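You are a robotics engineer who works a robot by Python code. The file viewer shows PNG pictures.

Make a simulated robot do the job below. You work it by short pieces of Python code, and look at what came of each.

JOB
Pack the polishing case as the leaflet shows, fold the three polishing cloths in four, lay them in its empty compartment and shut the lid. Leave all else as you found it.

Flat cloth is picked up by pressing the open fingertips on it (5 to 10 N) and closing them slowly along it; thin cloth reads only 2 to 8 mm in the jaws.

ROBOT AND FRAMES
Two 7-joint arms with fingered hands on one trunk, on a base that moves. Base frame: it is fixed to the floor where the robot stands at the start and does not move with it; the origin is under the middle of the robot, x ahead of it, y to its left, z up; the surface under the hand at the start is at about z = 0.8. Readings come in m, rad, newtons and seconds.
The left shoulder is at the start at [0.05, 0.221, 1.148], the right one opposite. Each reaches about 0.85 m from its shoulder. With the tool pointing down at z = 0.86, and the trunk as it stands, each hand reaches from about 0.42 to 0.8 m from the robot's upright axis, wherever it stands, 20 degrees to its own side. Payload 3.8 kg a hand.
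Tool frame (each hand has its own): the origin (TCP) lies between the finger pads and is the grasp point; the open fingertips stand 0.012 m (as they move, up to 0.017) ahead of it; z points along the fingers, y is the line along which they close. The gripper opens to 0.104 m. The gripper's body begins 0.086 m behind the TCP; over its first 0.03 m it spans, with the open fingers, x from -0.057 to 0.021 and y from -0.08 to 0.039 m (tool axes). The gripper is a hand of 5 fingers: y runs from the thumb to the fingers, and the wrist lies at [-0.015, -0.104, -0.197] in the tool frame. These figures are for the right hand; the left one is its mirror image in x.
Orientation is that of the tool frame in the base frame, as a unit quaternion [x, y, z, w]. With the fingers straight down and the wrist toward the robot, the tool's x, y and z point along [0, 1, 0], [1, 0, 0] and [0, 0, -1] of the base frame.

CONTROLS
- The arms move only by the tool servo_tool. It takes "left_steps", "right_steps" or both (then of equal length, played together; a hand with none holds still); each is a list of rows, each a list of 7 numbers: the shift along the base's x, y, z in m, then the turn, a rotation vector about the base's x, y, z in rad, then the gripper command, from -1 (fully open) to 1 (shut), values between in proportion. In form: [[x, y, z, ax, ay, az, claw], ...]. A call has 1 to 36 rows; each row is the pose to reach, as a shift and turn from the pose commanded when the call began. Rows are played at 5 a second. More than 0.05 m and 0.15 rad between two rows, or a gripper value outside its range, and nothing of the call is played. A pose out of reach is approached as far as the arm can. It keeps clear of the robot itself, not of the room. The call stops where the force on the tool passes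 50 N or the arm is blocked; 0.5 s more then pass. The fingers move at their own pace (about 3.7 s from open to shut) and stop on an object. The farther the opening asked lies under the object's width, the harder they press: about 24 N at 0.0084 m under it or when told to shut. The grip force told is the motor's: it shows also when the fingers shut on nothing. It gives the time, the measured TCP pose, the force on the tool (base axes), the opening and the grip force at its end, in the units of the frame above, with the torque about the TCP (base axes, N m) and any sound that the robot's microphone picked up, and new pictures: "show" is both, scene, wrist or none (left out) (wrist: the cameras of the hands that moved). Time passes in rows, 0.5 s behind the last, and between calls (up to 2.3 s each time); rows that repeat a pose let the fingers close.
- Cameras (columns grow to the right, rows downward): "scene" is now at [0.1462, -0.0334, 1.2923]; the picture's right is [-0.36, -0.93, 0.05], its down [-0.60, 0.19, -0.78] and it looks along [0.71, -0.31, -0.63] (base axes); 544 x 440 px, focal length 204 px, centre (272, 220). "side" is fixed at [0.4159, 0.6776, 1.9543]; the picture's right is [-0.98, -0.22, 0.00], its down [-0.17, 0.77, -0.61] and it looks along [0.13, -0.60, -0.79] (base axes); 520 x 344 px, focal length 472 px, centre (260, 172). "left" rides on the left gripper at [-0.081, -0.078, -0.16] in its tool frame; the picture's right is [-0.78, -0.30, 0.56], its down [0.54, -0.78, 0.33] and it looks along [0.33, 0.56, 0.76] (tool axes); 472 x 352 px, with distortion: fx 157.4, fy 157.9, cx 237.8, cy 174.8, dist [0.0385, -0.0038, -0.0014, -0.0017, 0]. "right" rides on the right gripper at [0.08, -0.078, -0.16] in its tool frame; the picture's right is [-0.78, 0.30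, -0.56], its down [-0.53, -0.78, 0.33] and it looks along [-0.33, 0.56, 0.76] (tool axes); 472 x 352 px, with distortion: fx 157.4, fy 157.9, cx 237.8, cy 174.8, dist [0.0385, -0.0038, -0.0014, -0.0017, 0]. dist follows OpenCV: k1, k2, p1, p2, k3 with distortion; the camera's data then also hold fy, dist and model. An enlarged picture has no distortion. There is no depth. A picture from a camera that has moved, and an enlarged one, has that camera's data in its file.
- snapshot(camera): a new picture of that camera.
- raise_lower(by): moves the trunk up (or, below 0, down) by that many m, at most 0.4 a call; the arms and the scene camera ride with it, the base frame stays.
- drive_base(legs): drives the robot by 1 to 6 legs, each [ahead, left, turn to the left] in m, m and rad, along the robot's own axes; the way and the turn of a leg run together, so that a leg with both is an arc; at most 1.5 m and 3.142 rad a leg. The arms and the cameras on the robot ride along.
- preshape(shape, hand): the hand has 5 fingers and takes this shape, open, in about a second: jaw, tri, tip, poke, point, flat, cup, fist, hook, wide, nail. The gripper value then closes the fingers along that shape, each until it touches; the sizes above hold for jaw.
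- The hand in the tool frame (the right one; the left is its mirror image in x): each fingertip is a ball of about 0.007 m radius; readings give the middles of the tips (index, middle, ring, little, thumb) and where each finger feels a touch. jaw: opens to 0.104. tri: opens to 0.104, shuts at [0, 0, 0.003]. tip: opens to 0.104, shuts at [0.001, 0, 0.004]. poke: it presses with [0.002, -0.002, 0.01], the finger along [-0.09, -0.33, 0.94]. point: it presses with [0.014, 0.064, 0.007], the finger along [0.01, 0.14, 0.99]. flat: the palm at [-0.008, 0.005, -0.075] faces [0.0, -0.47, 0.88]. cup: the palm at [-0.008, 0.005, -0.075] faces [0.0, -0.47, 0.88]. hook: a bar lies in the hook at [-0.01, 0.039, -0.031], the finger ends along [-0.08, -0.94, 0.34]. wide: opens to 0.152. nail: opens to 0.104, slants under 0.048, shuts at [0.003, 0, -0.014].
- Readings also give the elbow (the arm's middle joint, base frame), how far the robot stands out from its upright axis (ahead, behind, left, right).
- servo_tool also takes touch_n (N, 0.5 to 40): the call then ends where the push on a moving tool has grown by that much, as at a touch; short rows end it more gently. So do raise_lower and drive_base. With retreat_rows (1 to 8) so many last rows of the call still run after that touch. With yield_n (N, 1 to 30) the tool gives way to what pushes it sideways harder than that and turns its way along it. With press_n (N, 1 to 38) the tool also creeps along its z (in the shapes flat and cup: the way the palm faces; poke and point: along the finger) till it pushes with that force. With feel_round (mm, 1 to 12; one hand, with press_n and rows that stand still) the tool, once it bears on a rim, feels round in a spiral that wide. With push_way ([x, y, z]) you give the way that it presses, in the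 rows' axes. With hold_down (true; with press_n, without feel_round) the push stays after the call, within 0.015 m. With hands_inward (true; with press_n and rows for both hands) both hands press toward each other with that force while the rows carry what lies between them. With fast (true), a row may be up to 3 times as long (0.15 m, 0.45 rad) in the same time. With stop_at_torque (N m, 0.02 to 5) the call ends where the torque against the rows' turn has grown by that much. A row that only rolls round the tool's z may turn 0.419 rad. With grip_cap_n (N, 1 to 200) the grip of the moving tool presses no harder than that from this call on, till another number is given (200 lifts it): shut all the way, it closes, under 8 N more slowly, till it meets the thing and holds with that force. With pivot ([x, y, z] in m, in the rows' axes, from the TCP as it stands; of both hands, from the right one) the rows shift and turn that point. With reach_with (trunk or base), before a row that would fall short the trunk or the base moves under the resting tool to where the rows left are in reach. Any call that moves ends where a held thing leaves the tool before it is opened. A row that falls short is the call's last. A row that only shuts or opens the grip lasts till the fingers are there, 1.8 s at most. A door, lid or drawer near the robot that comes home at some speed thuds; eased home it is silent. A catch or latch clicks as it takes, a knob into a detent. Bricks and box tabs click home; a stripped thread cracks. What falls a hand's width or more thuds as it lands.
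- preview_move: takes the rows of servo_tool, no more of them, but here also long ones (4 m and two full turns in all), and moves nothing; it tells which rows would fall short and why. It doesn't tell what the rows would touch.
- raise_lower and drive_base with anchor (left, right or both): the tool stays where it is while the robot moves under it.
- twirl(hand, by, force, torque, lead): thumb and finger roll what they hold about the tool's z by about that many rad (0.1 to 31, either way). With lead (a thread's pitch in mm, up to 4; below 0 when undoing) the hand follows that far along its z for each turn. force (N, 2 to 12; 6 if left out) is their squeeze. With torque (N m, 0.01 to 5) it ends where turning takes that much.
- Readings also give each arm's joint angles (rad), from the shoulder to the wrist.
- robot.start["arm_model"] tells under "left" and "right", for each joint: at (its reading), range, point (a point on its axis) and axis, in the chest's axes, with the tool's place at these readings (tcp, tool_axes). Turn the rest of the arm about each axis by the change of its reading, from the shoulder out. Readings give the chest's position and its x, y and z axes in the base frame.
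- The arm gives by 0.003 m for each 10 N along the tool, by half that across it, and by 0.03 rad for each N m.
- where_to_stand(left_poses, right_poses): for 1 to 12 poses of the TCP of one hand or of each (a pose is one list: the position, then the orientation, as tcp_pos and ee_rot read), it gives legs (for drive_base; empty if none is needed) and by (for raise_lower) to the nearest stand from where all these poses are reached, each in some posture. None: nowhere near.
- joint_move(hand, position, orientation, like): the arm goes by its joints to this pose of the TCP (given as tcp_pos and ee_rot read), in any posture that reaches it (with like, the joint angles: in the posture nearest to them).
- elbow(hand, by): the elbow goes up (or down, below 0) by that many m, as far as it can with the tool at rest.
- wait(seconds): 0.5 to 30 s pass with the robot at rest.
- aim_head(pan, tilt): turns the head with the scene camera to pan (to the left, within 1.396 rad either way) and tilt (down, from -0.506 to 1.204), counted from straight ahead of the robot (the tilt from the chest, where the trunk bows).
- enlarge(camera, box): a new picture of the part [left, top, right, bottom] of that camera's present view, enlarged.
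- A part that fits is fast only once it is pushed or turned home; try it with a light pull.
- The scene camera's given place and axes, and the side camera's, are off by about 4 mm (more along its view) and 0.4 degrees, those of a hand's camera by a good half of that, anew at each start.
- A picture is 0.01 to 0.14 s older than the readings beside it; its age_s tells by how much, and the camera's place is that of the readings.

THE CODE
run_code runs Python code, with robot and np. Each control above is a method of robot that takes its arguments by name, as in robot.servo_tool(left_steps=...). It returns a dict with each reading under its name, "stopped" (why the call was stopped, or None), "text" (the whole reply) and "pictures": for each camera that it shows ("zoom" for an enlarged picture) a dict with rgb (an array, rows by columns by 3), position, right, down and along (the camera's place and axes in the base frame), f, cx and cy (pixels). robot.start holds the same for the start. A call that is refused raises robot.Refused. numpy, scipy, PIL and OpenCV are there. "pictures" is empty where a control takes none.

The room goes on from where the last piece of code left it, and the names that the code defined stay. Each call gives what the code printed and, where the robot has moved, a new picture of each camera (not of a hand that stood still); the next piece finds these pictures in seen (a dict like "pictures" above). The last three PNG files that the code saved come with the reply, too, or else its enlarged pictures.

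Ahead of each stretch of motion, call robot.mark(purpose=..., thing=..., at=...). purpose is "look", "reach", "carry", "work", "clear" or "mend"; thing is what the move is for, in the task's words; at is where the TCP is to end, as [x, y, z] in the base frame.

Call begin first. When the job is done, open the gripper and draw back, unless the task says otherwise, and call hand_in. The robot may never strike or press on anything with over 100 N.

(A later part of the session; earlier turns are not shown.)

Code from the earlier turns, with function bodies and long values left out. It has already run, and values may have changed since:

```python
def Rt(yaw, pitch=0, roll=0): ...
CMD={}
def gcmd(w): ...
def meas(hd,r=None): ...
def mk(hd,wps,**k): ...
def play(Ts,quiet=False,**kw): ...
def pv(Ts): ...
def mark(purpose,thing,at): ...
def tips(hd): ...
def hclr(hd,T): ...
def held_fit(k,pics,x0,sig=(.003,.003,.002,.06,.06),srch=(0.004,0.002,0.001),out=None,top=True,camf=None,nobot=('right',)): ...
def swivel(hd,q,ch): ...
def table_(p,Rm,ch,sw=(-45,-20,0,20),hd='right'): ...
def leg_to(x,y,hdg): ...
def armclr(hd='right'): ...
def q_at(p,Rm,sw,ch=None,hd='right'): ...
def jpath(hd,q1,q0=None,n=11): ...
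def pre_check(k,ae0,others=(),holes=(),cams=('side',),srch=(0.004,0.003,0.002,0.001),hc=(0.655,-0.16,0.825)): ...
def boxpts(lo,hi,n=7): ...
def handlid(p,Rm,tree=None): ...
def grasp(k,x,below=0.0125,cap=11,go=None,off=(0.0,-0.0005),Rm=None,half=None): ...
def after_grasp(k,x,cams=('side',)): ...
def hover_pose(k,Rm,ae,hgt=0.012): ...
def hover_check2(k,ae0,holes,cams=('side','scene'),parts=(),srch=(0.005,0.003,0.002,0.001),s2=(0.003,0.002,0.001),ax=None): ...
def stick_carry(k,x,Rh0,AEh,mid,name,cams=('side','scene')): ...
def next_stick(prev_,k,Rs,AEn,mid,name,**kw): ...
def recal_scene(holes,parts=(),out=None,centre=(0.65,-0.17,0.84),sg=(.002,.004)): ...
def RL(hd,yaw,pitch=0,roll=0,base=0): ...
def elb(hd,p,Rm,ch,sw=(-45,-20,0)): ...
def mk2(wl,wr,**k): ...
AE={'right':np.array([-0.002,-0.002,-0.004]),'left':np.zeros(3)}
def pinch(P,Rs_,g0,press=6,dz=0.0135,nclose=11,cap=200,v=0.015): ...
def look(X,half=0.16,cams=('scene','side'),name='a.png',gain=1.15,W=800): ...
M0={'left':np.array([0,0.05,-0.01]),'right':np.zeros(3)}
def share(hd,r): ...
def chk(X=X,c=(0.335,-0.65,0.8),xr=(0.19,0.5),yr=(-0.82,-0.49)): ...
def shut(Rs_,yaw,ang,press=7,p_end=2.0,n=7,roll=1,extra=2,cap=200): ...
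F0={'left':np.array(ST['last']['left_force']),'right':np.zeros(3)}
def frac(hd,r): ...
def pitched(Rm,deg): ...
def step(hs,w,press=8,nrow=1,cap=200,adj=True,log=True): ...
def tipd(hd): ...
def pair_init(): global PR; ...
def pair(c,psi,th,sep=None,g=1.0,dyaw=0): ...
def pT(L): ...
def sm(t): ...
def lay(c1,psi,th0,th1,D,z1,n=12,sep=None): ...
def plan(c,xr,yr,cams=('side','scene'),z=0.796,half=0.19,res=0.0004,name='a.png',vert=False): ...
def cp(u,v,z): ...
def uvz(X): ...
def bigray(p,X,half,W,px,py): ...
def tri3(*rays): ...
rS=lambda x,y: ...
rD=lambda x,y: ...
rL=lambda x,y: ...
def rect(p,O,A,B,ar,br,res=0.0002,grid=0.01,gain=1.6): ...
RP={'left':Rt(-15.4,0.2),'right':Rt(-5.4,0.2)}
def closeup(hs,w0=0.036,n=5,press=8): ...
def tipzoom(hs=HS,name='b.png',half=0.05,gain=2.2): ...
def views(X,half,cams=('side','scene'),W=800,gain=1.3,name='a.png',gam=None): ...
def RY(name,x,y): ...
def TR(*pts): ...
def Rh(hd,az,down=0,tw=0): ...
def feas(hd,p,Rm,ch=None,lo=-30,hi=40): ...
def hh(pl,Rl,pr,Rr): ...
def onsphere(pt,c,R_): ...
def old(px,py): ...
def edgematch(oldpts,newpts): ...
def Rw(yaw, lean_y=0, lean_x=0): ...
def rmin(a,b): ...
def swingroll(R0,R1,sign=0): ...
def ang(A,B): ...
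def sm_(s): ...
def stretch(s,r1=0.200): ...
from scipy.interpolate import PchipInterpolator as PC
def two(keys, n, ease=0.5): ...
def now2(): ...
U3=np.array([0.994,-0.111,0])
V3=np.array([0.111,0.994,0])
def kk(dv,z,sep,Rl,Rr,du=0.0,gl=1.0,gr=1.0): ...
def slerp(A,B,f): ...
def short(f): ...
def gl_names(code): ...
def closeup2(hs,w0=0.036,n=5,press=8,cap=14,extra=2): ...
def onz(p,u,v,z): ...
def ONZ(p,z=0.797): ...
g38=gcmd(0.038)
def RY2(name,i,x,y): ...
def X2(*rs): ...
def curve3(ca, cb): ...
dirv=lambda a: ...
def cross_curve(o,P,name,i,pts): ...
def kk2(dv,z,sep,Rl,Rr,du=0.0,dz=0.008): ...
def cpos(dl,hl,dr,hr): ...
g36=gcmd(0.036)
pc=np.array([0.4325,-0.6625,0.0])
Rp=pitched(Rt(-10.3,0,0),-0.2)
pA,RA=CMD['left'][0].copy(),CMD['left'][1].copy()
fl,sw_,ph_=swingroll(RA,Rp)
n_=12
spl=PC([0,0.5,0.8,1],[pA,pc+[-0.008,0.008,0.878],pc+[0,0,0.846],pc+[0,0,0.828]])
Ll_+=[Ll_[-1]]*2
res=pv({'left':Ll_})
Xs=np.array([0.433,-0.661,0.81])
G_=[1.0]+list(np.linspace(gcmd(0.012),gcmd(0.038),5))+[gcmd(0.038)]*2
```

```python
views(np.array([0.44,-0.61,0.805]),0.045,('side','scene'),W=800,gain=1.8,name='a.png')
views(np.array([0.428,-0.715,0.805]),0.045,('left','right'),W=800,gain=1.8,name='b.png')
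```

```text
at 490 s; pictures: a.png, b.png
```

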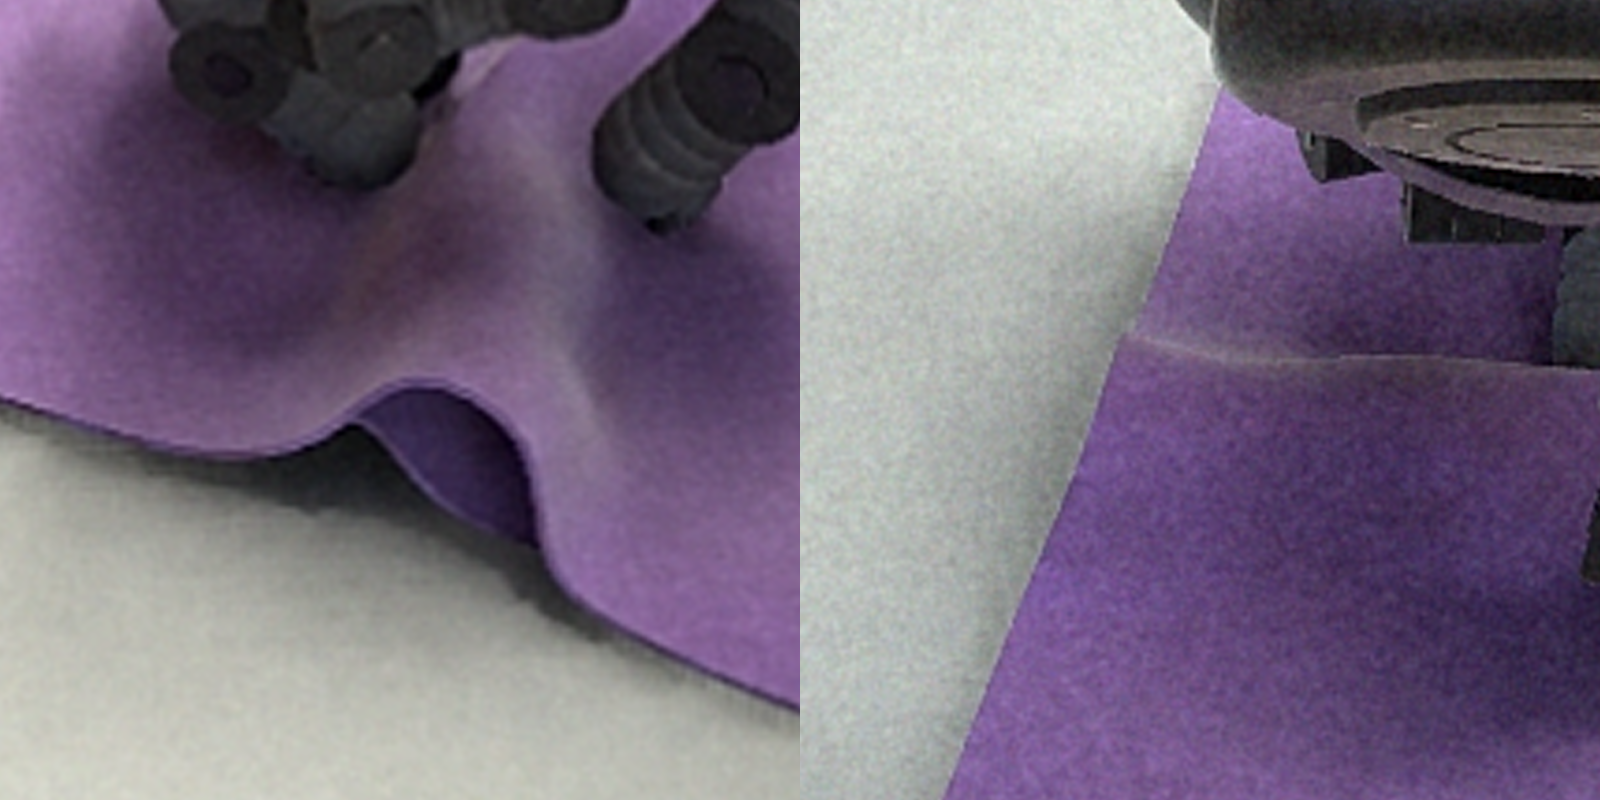

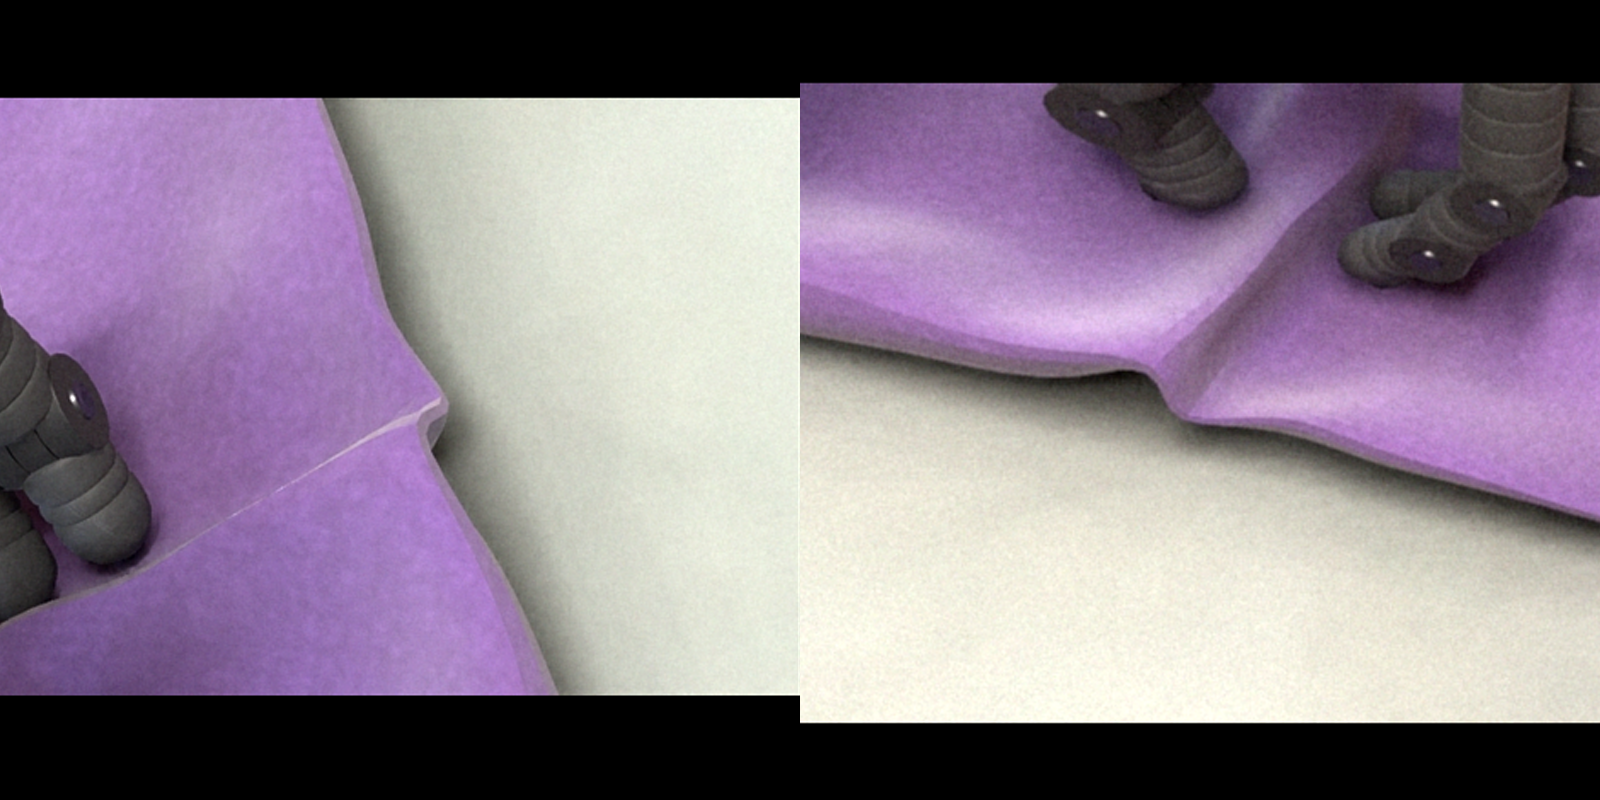

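```python
pc=np.array([0.4335,-0.671,0.0]); Rp=pitched(Rt(-11.5,0,0),-0.5); p_=CMD['left'][0].copy(); R_=CMD['left'][1].copy()
mark('work','purple polishing cloth: pinch the ruck of both layers for the second fold',pc+[0,0,0.808])
g28_=gcmd(0.029)
r=play({'left':[(p_+[0,0,0.006],R_,g28_),(p_+[0,-0.001,0.014],R_,g28_),(pc+[0,0.003,0.823],Rp,g38),(pc+[0,0,0.824],Rp,g38),(pc+[0,0,0.824],Rp,g38),(pc+[0,0,0.820],Rp,g38),(pc+[0,0,0.815],Rp,g38)]},grip_cap_n=14)
pm_,Rm_=meas('left'); CMD['left'][0]=pm_.copy(); CMD['left'][1]=Rm_.copy(); RP['left']=Rm_.copy(); print(pm_,tips('left')[[0,1,4]])
views(Xs,0.09,('side','left'),W=800,gain=1.5,name='a.png')
```

```text
t 491.9 stopped: None
  left [ 0.4323 -0.6701  0.8111] ypr [-11.7   0.8   0.1] F [0.3, -0.1, -0.3] w 0.0378 gf 0.0 q [1.88, 0.39, -1.78, 1.8, 0.95, -1.25, 1.46] elb [0.2818, -0.3158, 1.0719]
  | left joints allow a turn about the tool's z of: [2.793, -2.094]
[ 0.4323 -0.6701  0.8111] [[ 0.4553 -0.683   0.8064]
 [ 0.4599 -0.6667  0.8068]
 [ 0.4061 -0.6647  0.8084]]
at 492 s; pictures: scene, left, side, a.png
```

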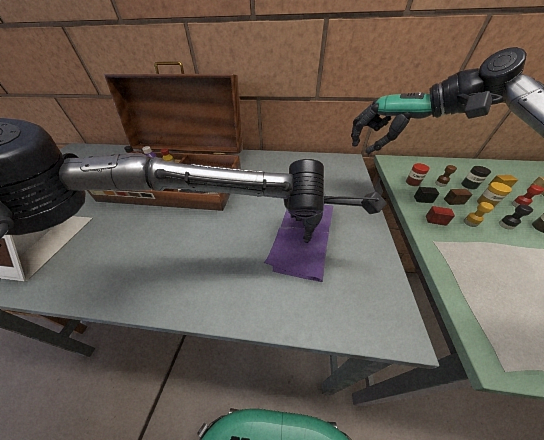

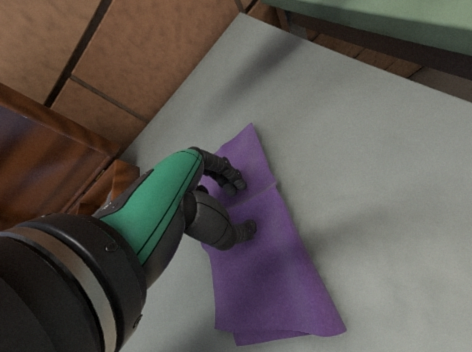

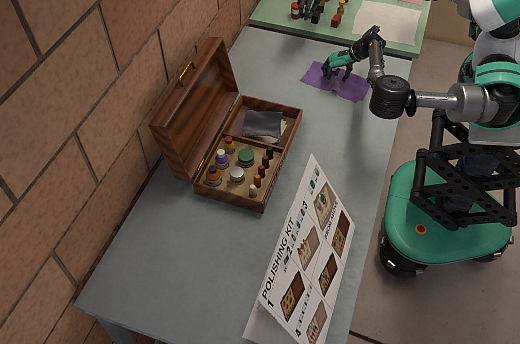

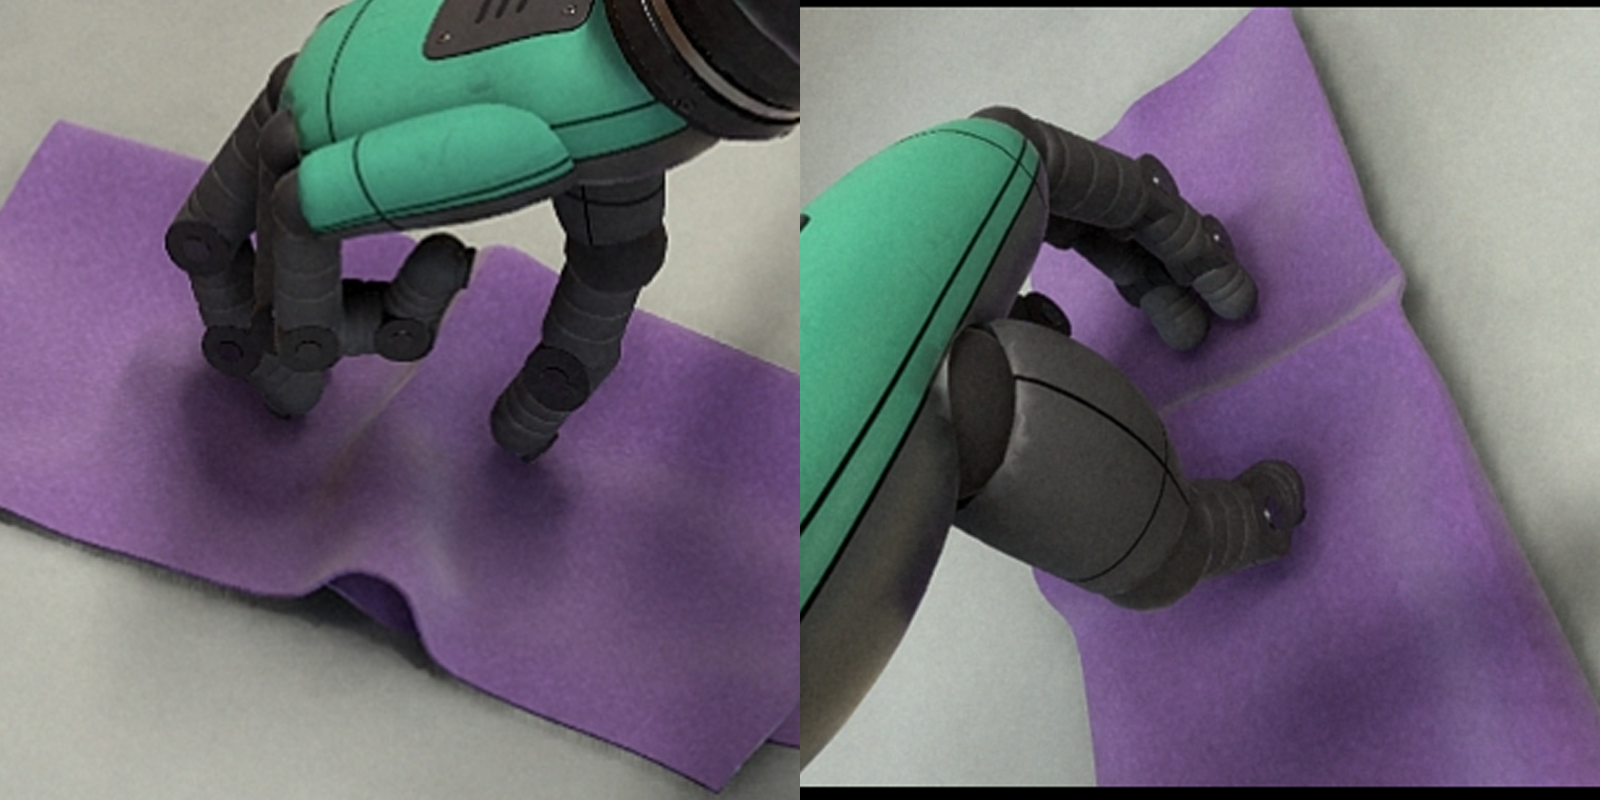

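```python
r=step(['left'],0.038,nrow=3,cap=14)
r=closeup2(['left'],w0=0.038,n=7,cap=12,extra=1)
views(Xs,0.09,('side','left'),W=800,gain=1.5,name='a.png')
views(np.array([0.428,-0.70,0.81]),0.08,('scene','right'),W=800,gain=1.6,name='b.png')
plan(np.array([0.43,-0.67,0.80]),(0.27,0.59),(-0.79,-0.55),cams=('side','left','scene'),z=0.799,half=0.17,res=0.0005,name='c.png')
```

```text
left w 0.0378 on fingers 0.84 Fz 9.8 z 0.8078 pitch -0.82 tips y [ 0.0252  0.0264 -0.0267] z [0.0043 0.0039 0.0031] gf 0.0 None
left w 0.0119 gf 12.5 d [0.0192 0.0189] F [1.1, 0.0, 9.4] [0.4332, -0.6702, 0.807] [[-0.009, 0.0099, 0.0034], [0.009, 0.0097, 0.0016], [0.0, -0.0069, 0.0009]] None
at 495 s; pictures: scene, left, side, a.png, b.png, c.png
```

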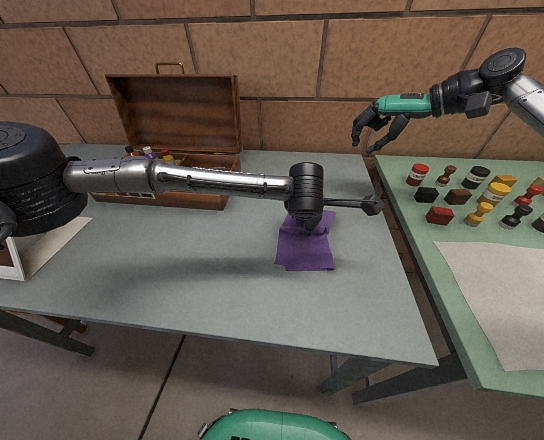

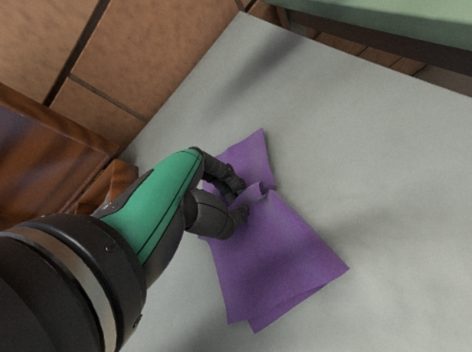

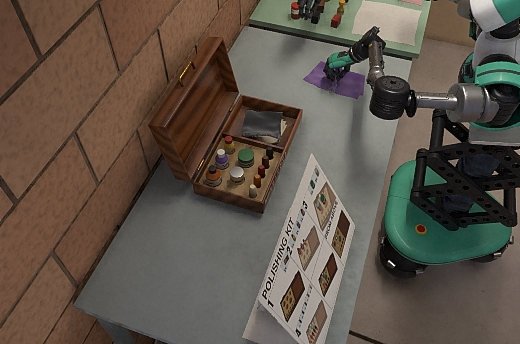

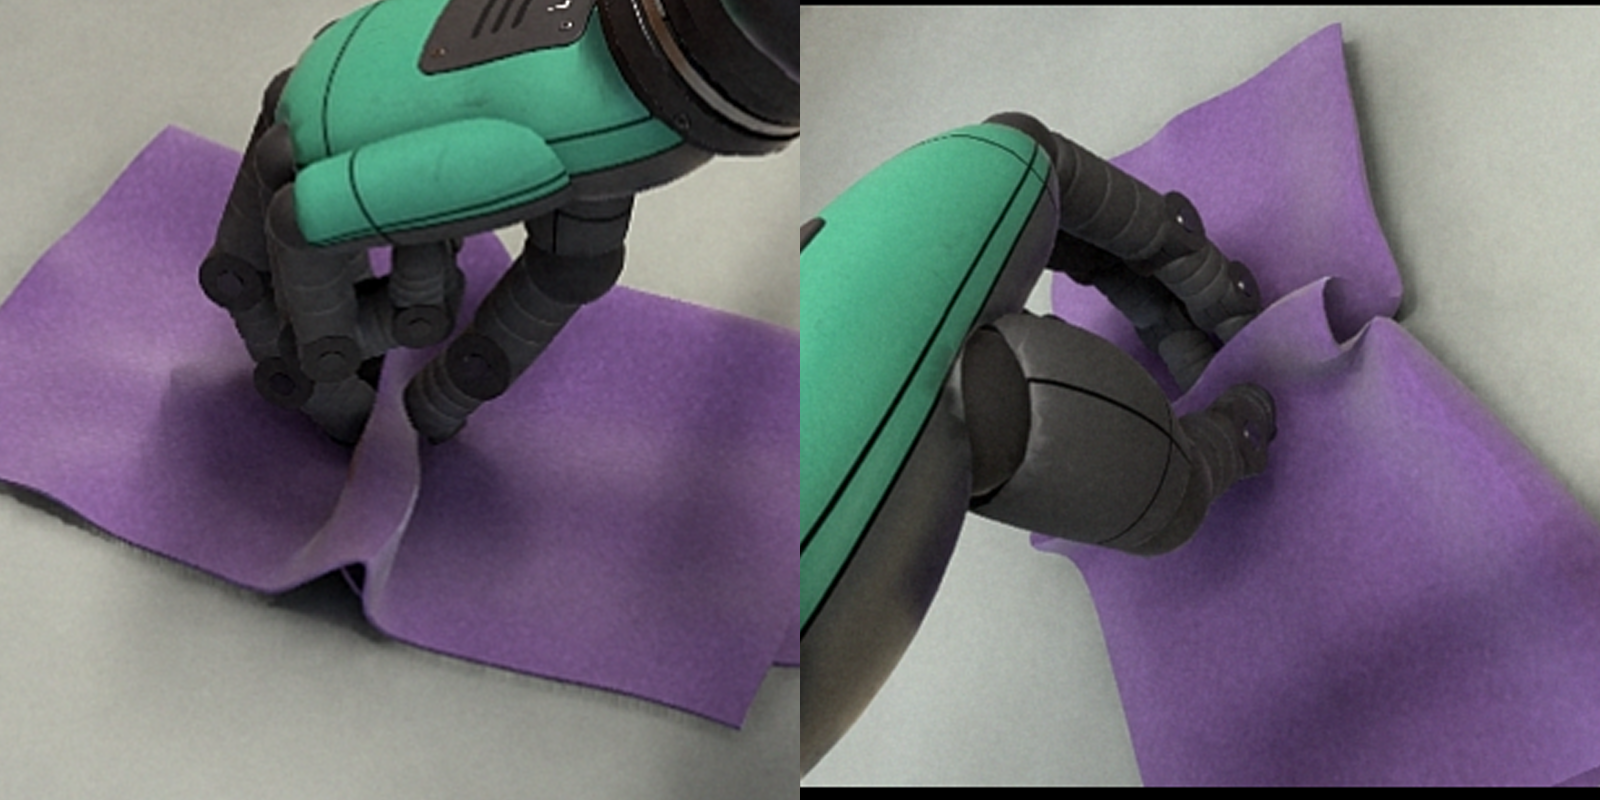

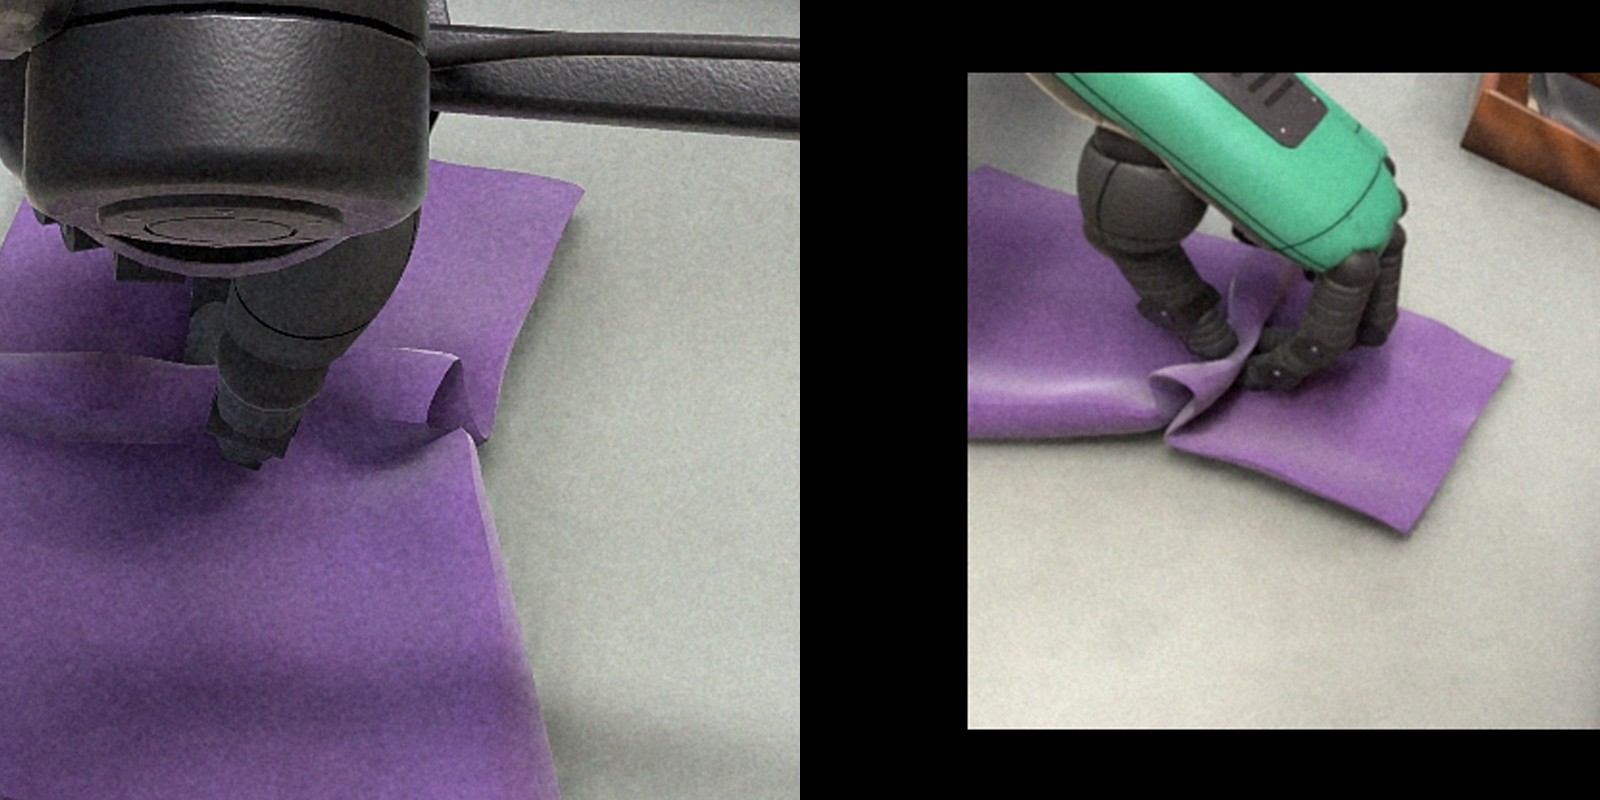

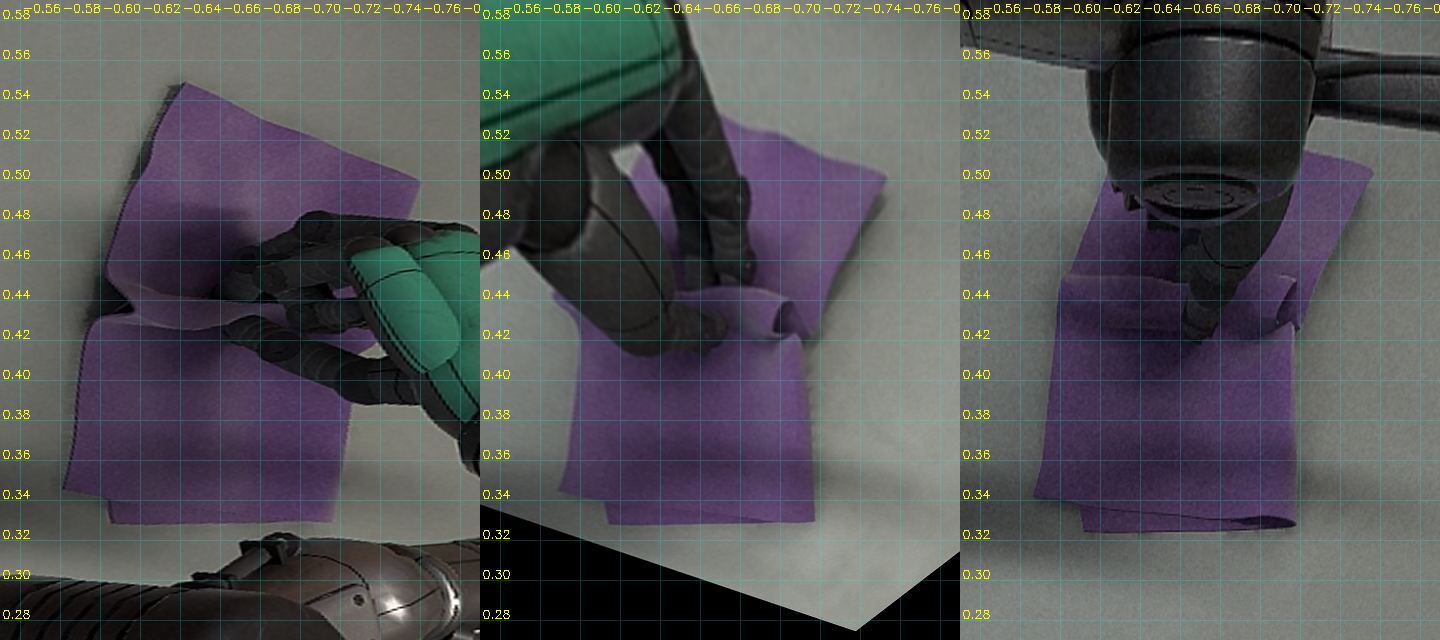

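```python
pm_,Rm_=meas('left'); p_=CMD['left'][0].copy()
stage=cp(-0.055,0.082,0.963); off_=np.array([0,0,0.004])
wps=[(p_+[0,0,0.05],Rm_,1.0),(p_+[0.003,0.008,0.12],Rm_,1.0),(p_+[0.015,0.09,0.155],Rt(-8,-4,0),1.0),(stage+off_+[-0.005,-0.06,0.002],Rt(-6.4,-10,0),1.0),(stage+off_,Rt(-6.4,-12,0),1.0)]
T_=mk('left',wps,v=0.02)
print(len(T_)); res=pv({'left':T_}); print(res)
if 'every row' in res:
    mark('carry','purple polishing cloth: folded in four, to the empty compartment',stage)
    r=play({'left':T_},grip_cap_n=12)
pm_,Rm_=meas('left'); print(pm_,CMD['left'][0],tipd('left'))
views(pm_+[0,0,-0.045],0.10,('side','scene'),W=800,gain=1.5,name='a.png')
views(pm_+[0,0,-0.045],0.10,('left','right'),W=800,gain=1.6,name='b.png')
```

```text
27
every row is in reach
t 501.3 stopped: None
  left [ 0.4745 -0.352   0.9618] ypr [-6.7 12.1  0.2] F [0.1, -0.4, 0.1] w 0.0062 gf 12.1 q [2.06, 1.13, -1.53, 1.77, 1.47, -1.45, 0.61] elb [0.1629, -0.1359, 1.0959]
  | left joints allow a turn about the tool's z of: [1.92, -2.094]
[ 0.4745 -0.352   0.9618] [ 0.4745 -0.352   0.9618] [0.0182 0.0172]
at 502 s; pictures: scene, left, side, a.png, b.png
```

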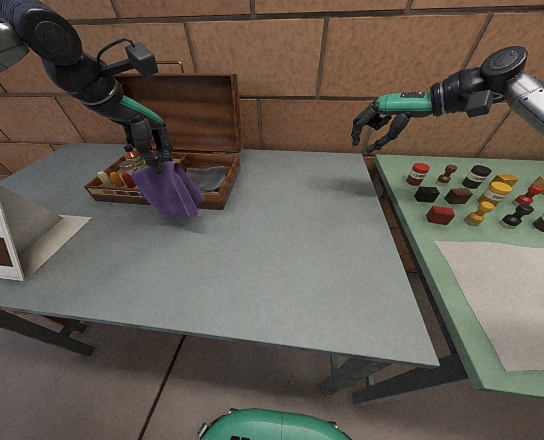

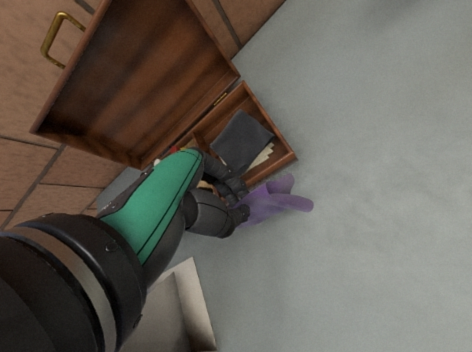

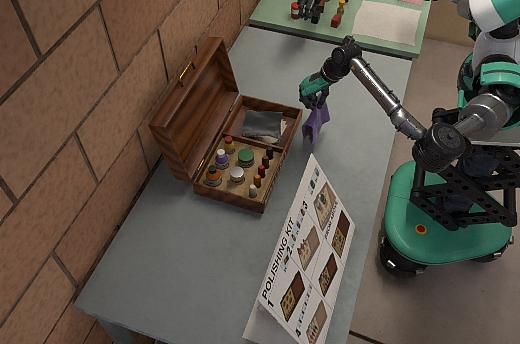

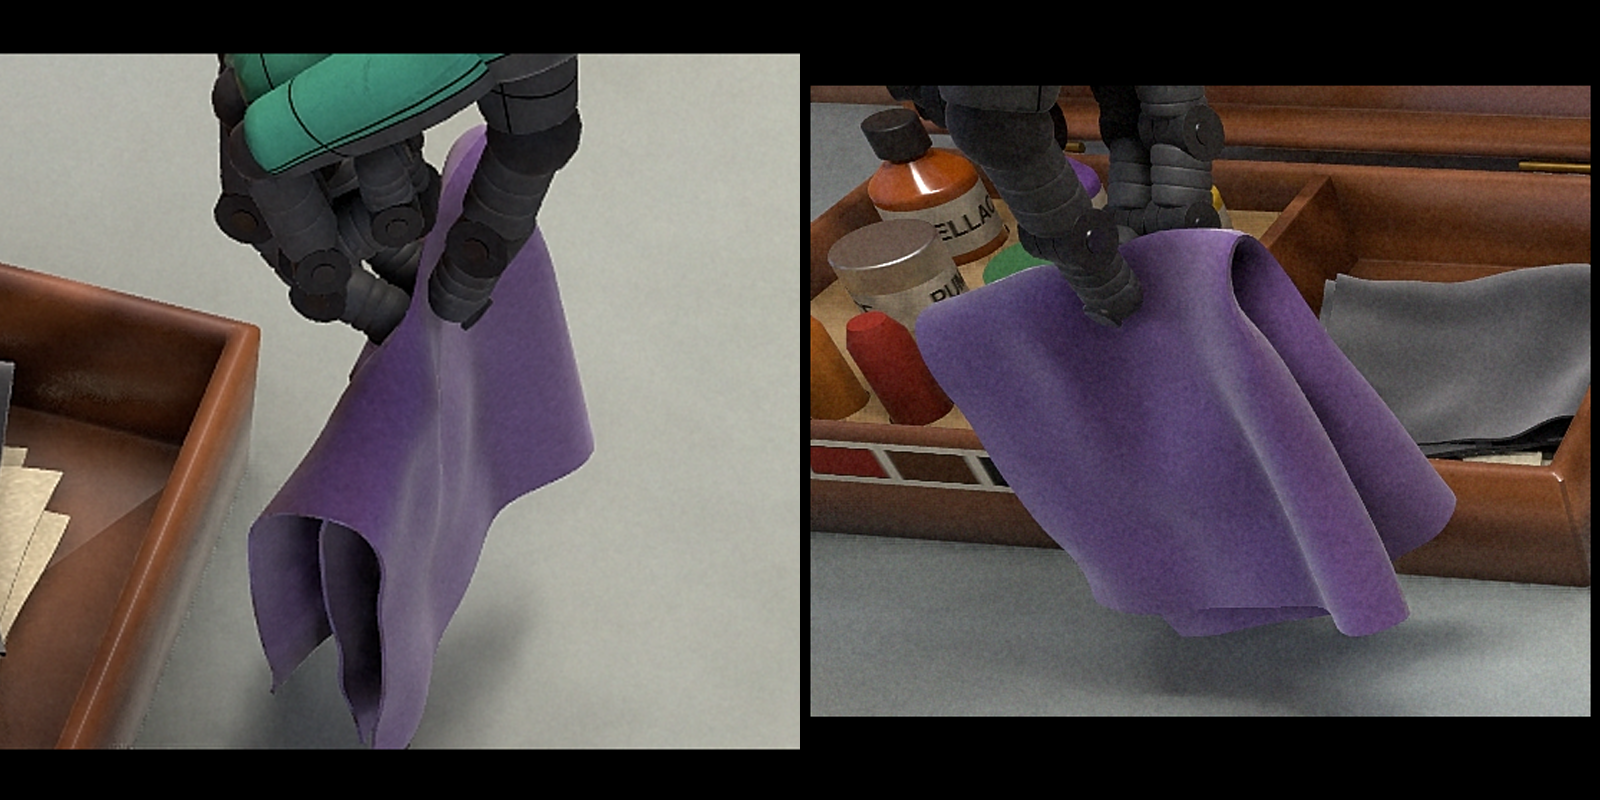

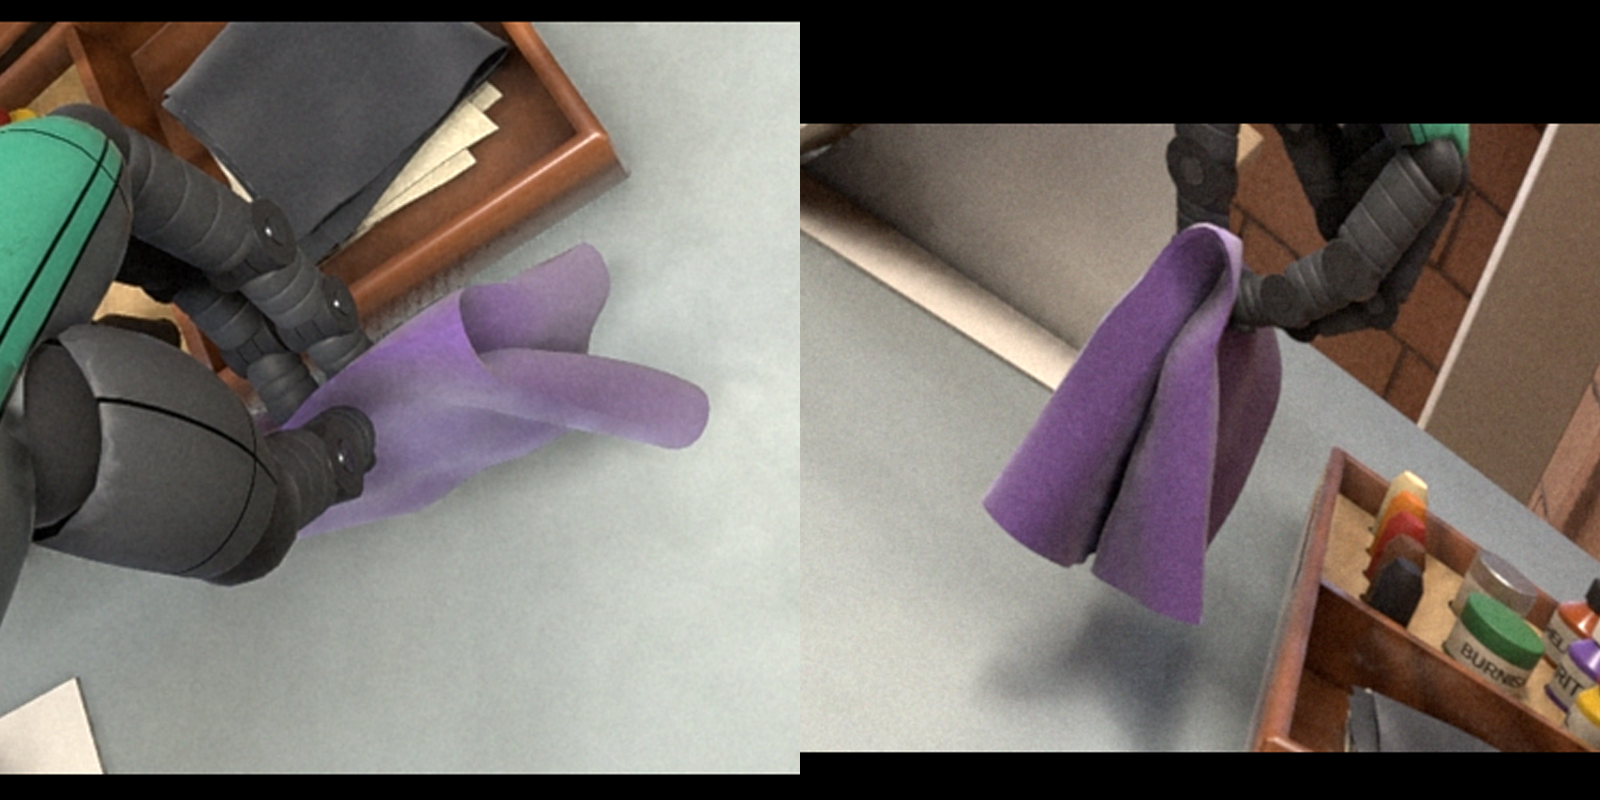

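```python
pm_=meas('left')[0]+AE['left']
def rep(nm,*pts):
    P_,e_=TR(*pts); d_=P_-pm_; print(nm,'du %.3f dv %.3f dz %.3f'%(d_@U3,d_@V3,d_[2]),round(e_,4)); return P_
rep('fold closed',('a',1243,237),('b',465,291),('b',1205,226))
rep('fold open',('a',918,322),('a',305,515))
rep('near closed',('a',1403,618),('b',708,410),('b',985,505),('a',593,450))
rep('far closed',('a',1455,505),('b',598,250),('b',1200,622))
rep('far open?',('a',272,692),('b',1212,540))
rep('near open?',('a',385,748),('a',1105,603))
views(pm_+[0,0.02,-0.08],0.10,('side','scene'),W=800,gain=1.7,name='c.png')
```

```text
fold closed du -0.005 dv -0.045 dz 0.019 0.005
fold open du 0.003 dv 0.076 dz -0.014 0.0054
near closed du -0.039 dv -0.063 dz -0.097 0.0068
far closed du 0.021 dv -0.062 dz -0.095 0.0028
far open? du 0.016 dv 0.048 dz -0.106 0.001
near open? du -0.018 dv 0.052 dz -0.114 0.0019
at 502 s; pictures: c.png
```

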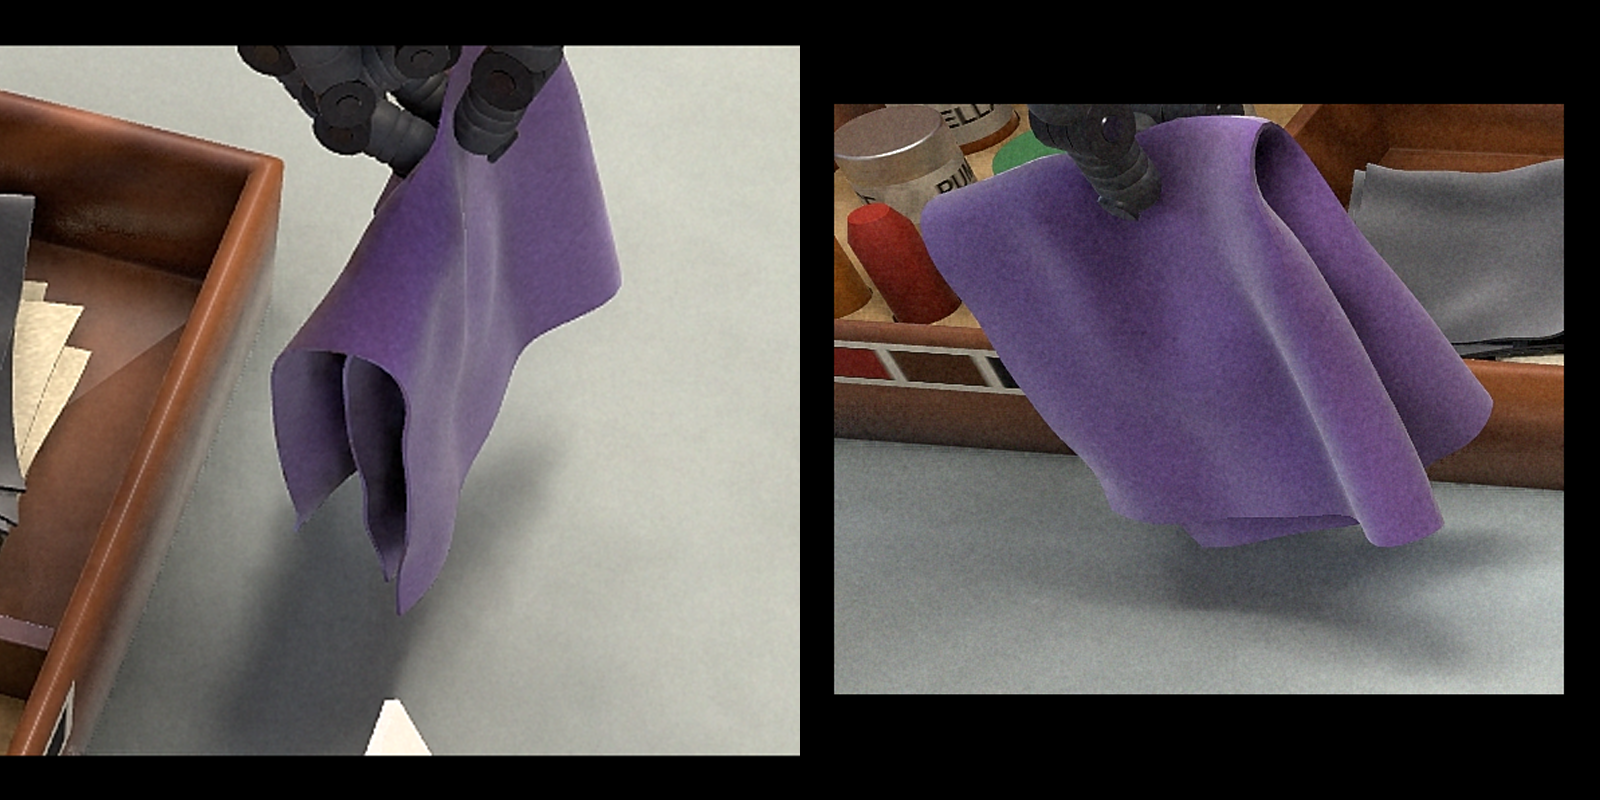

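```python
wps=[(cp(u_,v_,z_),Rt(yw_,pt_,rl_),1.0) for u_,v_,z_,yw_,pt_,rl_ in [(-0.032,0.083,0.940,-6.4,-20,6),(0.005,0.084,0.932,-6.4,-25,8),(0.055,0.084,0.922,-7,-25,8),(0.088,0.084,0.905,-8,-23,8),(0.110,0.083,0.886,-9,-19,7),(0.126,0.083,0.870,-10,-15,5),(0.138,0.082,0.857,-10,-12,3)]]
T_=mk('left',wps,v=0.011)
print(len(T_)); res=pv({'left':T_}); print(res)
if 'every row' in res:
    mark('carry','purple polishing cloth: lay it in the empty compartment',wps[-1][0])
    r=play({'left':T_},grip_cap_n=12)
Xc=cp(0.10,0.09,0.835)
views(Xc,0.12,('side','scene'),W=800,gain=1.6,name='a.png')
views(Xc,0.12,('left','right'),W=800,gain=1.8,name='b.png')
```

```text
25
every row is in reach
t 506.9 stopped: None
  left [ 0.6672 -0.3746  0.8574] ypr [-9.8 11.9  3.1] F [0.3, -0.4, 0.1] w 0.0059 gf 12.0 q [1.83, 0.41, -1.52, 0.56, 1.44, -1.17, 0.06] elb [0.281, -0.311, 1.0631]
  | left joints allow a turn about the tool's z of: [0.175, -0.698]
at 507 s; pictures: scene, left, side, a.png, b.png
```

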